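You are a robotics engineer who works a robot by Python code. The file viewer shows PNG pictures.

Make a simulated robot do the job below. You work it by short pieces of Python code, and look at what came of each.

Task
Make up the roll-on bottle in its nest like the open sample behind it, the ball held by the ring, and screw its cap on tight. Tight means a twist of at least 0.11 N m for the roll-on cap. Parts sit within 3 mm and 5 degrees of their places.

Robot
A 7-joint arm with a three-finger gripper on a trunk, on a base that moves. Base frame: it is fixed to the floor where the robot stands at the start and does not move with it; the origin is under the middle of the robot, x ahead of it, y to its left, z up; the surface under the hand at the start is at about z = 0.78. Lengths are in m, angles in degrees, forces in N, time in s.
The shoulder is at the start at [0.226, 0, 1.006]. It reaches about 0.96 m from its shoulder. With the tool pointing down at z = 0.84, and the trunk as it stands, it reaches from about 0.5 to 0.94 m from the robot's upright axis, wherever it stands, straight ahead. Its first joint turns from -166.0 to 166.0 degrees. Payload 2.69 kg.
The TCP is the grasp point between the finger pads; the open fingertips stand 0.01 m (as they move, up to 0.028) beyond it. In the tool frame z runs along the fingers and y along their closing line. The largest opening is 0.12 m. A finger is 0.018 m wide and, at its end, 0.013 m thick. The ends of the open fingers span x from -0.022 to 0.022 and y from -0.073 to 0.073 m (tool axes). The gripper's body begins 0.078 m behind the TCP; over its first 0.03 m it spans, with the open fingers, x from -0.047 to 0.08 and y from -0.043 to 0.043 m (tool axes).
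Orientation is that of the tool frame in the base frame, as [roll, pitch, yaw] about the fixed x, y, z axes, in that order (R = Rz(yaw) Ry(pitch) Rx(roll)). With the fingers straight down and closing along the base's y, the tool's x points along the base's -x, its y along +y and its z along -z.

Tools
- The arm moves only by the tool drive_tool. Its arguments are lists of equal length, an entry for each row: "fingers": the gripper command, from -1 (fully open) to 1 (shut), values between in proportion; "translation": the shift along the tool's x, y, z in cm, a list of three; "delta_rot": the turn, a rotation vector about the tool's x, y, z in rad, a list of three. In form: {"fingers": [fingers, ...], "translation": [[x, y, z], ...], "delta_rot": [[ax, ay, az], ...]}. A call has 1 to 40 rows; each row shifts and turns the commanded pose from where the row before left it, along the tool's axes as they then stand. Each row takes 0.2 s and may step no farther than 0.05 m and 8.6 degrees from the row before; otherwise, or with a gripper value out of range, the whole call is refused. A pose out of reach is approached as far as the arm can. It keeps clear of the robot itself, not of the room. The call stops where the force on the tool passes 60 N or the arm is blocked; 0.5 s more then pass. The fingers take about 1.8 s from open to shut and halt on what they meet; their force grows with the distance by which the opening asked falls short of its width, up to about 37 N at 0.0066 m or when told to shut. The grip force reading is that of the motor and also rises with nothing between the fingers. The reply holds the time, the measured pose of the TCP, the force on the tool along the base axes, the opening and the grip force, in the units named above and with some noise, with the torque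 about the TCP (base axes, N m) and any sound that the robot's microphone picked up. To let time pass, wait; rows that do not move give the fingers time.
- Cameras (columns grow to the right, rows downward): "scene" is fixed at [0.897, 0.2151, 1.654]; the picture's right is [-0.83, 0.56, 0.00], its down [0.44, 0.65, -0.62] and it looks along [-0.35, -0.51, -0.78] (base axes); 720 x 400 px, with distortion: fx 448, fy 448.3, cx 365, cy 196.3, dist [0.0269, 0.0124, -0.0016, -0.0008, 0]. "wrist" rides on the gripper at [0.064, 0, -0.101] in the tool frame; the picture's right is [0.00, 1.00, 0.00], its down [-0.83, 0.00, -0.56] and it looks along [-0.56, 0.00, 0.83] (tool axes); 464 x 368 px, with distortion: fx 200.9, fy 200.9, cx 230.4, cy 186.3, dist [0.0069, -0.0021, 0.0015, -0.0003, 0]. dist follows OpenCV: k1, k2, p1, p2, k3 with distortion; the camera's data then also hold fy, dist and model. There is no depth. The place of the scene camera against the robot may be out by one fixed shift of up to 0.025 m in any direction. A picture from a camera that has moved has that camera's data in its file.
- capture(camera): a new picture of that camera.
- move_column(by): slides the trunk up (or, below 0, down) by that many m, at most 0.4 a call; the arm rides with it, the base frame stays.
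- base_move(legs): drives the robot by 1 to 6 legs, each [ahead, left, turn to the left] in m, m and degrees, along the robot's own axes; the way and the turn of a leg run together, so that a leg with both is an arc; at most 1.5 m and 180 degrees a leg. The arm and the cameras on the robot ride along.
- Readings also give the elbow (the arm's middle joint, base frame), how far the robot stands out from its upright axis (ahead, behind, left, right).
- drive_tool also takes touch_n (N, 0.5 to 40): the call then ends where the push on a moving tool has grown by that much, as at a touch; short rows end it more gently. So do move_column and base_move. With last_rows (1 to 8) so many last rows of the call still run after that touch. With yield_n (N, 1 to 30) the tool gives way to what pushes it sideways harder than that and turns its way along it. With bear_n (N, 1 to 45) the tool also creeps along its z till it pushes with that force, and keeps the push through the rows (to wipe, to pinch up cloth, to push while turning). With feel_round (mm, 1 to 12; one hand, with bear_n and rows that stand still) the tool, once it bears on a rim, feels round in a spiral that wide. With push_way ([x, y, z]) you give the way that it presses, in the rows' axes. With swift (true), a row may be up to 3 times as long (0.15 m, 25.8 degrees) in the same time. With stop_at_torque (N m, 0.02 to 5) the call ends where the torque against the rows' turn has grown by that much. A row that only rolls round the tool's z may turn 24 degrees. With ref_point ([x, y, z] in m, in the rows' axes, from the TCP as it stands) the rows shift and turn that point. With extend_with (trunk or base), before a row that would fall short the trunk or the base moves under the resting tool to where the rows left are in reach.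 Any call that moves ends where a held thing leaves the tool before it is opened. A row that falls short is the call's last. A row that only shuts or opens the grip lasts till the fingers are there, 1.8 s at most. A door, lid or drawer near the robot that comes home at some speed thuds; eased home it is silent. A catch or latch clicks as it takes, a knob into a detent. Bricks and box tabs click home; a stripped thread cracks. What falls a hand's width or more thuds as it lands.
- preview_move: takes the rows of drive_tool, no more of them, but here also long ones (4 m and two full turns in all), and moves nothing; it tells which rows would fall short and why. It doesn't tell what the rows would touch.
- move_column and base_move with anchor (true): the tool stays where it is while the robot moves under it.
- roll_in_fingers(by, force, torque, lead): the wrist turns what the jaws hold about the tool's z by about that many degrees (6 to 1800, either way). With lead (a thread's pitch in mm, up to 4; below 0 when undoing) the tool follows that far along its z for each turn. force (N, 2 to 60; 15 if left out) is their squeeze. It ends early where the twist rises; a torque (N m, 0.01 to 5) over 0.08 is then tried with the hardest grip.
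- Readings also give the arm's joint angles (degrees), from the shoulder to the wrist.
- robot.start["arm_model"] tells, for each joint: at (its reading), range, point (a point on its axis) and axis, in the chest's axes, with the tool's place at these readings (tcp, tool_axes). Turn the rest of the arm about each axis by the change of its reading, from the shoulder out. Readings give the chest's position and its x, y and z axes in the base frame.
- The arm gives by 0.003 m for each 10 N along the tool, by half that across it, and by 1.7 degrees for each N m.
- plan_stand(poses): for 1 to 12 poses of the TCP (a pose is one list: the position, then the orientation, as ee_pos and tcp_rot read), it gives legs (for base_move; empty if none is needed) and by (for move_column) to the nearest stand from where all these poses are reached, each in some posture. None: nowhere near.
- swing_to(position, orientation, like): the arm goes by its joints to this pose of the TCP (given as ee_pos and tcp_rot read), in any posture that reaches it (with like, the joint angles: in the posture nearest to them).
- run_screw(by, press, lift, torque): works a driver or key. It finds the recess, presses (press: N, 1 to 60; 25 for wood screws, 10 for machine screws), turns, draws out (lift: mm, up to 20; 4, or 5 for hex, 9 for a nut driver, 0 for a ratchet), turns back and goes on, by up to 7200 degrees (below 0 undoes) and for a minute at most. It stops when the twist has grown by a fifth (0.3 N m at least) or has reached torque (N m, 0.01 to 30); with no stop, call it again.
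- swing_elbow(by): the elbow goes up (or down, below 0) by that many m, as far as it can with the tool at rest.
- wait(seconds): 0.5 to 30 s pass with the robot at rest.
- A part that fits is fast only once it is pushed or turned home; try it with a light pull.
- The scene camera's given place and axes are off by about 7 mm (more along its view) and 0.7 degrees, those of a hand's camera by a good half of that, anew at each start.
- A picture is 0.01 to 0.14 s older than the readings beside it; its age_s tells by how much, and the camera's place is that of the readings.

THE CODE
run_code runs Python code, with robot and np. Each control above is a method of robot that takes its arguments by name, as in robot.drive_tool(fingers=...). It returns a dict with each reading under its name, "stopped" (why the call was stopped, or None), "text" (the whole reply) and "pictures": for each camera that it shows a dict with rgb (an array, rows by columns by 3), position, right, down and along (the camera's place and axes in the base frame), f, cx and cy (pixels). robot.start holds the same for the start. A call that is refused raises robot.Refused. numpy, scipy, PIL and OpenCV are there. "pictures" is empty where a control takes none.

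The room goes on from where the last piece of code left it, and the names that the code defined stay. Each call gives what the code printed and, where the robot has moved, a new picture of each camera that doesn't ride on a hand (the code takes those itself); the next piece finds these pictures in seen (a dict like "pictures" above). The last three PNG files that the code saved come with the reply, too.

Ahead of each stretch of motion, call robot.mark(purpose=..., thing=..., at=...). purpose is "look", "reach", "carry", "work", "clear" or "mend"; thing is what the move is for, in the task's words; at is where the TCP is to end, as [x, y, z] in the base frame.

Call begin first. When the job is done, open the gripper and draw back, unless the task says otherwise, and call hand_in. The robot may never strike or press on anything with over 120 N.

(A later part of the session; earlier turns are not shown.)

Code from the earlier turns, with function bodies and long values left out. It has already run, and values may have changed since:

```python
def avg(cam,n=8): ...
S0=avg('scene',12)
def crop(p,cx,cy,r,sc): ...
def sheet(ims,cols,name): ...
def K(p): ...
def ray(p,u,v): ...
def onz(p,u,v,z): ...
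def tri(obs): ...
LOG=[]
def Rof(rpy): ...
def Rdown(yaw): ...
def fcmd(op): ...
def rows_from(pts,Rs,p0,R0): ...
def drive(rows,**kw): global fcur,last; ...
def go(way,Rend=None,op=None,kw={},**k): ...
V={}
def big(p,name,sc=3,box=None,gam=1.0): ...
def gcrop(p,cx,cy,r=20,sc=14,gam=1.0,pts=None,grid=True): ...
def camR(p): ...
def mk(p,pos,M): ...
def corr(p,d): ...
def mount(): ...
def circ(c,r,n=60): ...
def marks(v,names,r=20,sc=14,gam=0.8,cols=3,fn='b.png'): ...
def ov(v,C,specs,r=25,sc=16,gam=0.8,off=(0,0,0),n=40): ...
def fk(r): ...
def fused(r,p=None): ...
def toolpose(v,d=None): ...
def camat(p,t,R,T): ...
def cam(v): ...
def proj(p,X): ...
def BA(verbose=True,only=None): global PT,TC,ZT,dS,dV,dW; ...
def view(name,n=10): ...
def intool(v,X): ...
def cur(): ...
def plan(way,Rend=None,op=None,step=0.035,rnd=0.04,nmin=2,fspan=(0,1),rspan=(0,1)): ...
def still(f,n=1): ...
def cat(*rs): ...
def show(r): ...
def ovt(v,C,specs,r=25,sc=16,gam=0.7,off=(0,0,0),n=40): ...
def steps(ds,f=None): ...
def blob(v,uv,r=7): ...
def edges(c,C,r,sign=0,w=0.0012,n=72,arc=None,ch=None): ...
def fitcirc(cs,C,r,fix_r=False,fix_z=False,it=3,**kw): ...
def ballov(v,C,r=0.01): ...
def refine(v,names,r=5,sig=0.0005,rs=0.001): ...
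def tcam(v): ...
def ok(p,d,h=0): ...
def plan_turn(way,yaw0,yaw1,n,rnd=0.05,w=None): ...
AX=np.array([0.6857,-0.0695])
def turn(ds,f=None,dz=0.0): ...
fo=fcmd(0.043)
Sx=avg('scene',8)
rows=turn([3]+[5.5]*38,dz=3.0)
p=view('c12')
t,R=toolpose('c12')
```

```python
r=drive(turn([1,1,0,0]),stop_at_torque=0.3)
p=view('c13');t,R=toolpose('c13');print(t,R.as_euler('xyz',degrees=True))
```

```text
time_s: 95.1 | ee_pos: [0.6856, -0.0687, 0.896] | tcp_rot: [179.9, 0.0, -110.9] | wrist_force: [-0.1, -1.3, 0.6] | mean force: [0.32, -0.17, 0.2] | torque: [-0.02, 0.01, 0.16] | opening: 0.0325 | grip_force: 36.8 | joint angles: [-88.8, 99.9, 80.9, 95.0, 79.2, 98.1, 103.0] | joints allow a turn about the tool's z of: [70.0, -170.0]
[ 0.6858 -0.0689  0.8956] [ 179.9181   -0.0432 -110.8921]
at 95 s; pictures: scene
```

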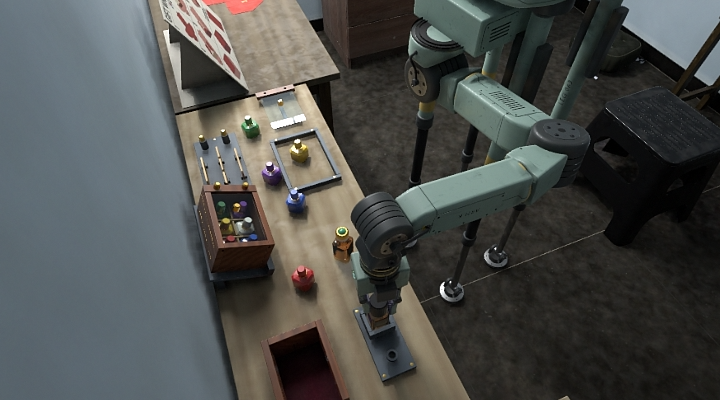

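```python
robot.mark(purpose='clear',thing='roll-on cap',at=[0.655,-0.11,1.0])
drive(still(fcmd(0.05)))
t,R=cur()
go([[t[0],t[1],0.965],[0.655,-0.11,1.0]],R,0.12,step=0.035,rnd=0.03,fspan=(0.1,1))
p=view('end');big(p,'a.png',3,None,0.7)
SE=avg('scene',8)
sheet([big(S0,None,3,(160,70,460,400),0.8),big(SE,None,3,(160,70,460,400),0.8)],2,'b.png')
c=cam('S');c['rgb']=SE['rgb'];Ctop=np.array([AX[0],AX[1],0.8893])
sheet([gcrop(c,378,312,28,14,0.6,np.concatenate([proj(c,circ(Ctop,0.0167,30)),proj(c,circ(Ctop-[0,0,0.037],0.0167,30))]),grid=False),ov('end',Ctop,[(0,0.0167),(-0.037,0.0167)],32,12,0.6,off=(0,0,-0.03))],2,'c.png')
```

```text
time_s: 95.9 | ee_pos: [0.6856, -0.0687, 0.896] | tcp_rot: [179.9, 0.0, -110.9] | wrist_force: [0.2, 0.0, 0.2] | mean force: [0.03, 0.17, -0.21] | torque: [0.0, -0.02, 0.03] | opening: 0.0505 | grip_force: 0.0 | joint angles: [-88.8, 99.9, 80.9, 95.0, 79.2, 98.1, 103.0] | joints allow a turn about the tool's z of: [70.0, -170.0]
time_s: 97.5 | ee_pos: [0.6559, -0.11, 0.9989] | tcp_rot: [-180.0, 0.1, -111.1] | wrist_force: [-0.4, -0.2, 0.6] | torque: [-0.03, 0.03, 0.02] | opening: 0.1203 | grip_force: 0.2 | joint angles: [-91.4, 107.6, 70.8, 98.2, 69.2, 105.4, 98.4] | joints allow a turn about the tool's z of: [70.0, -40.0]
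at 98 s; pictures: scene, a.png, b.png, c.png
```

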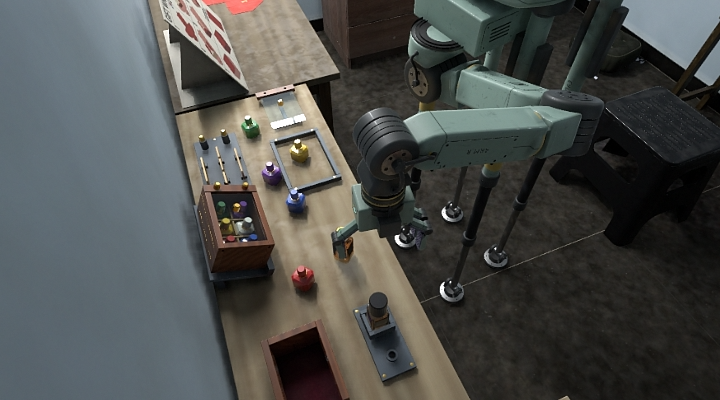

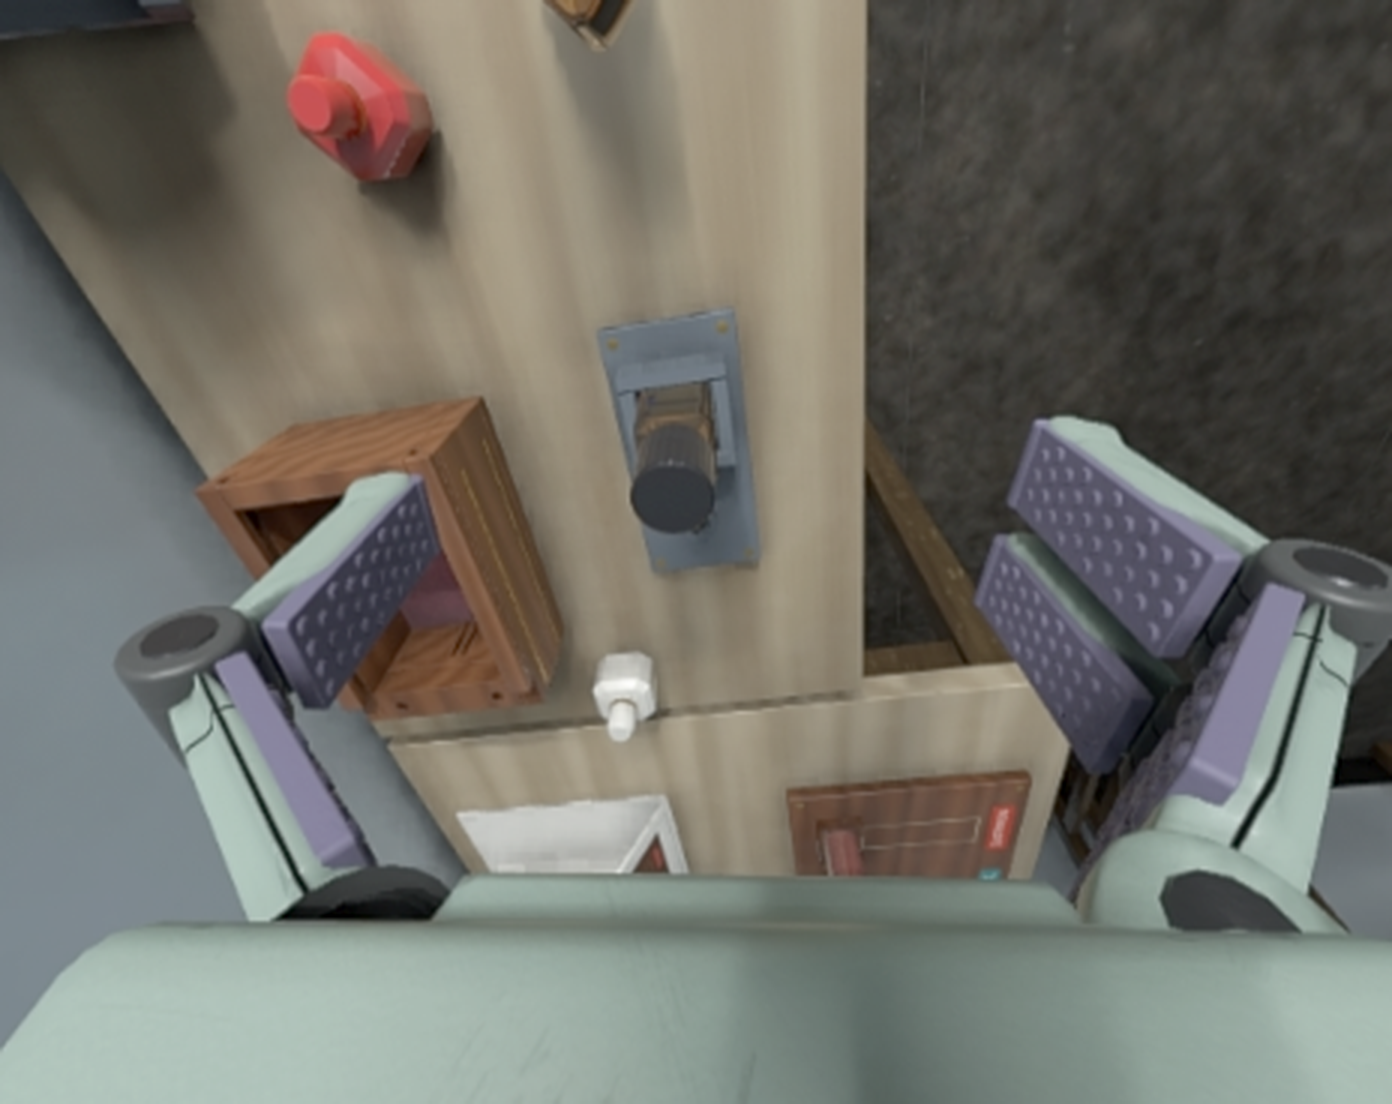

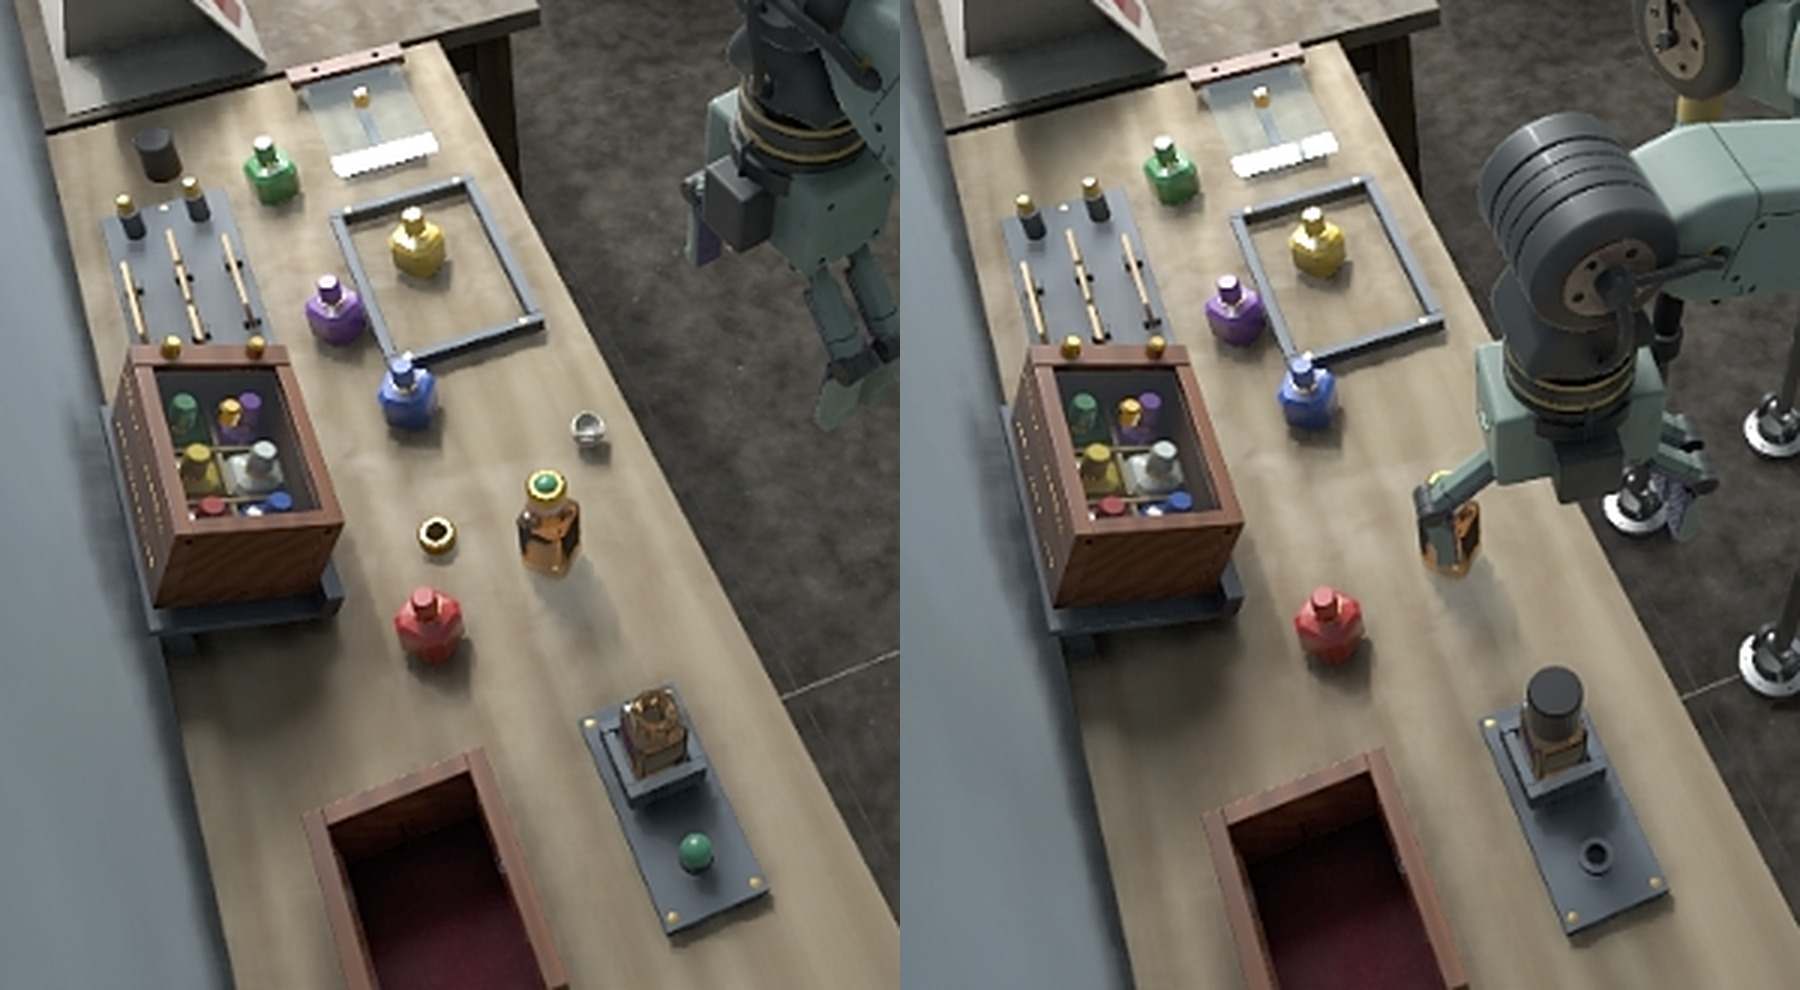

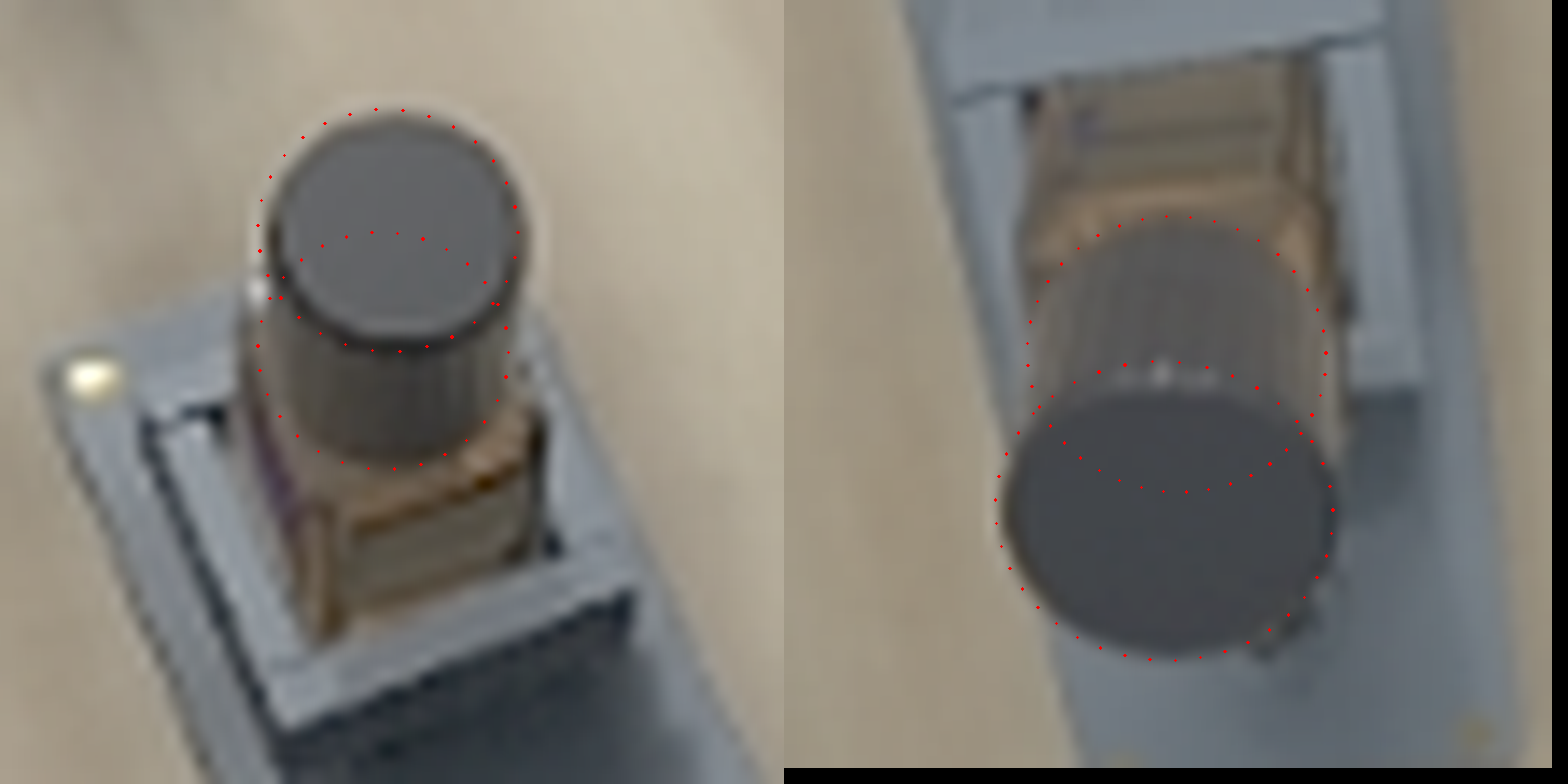

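Request:
hand_in()

```text
Handed in.
```

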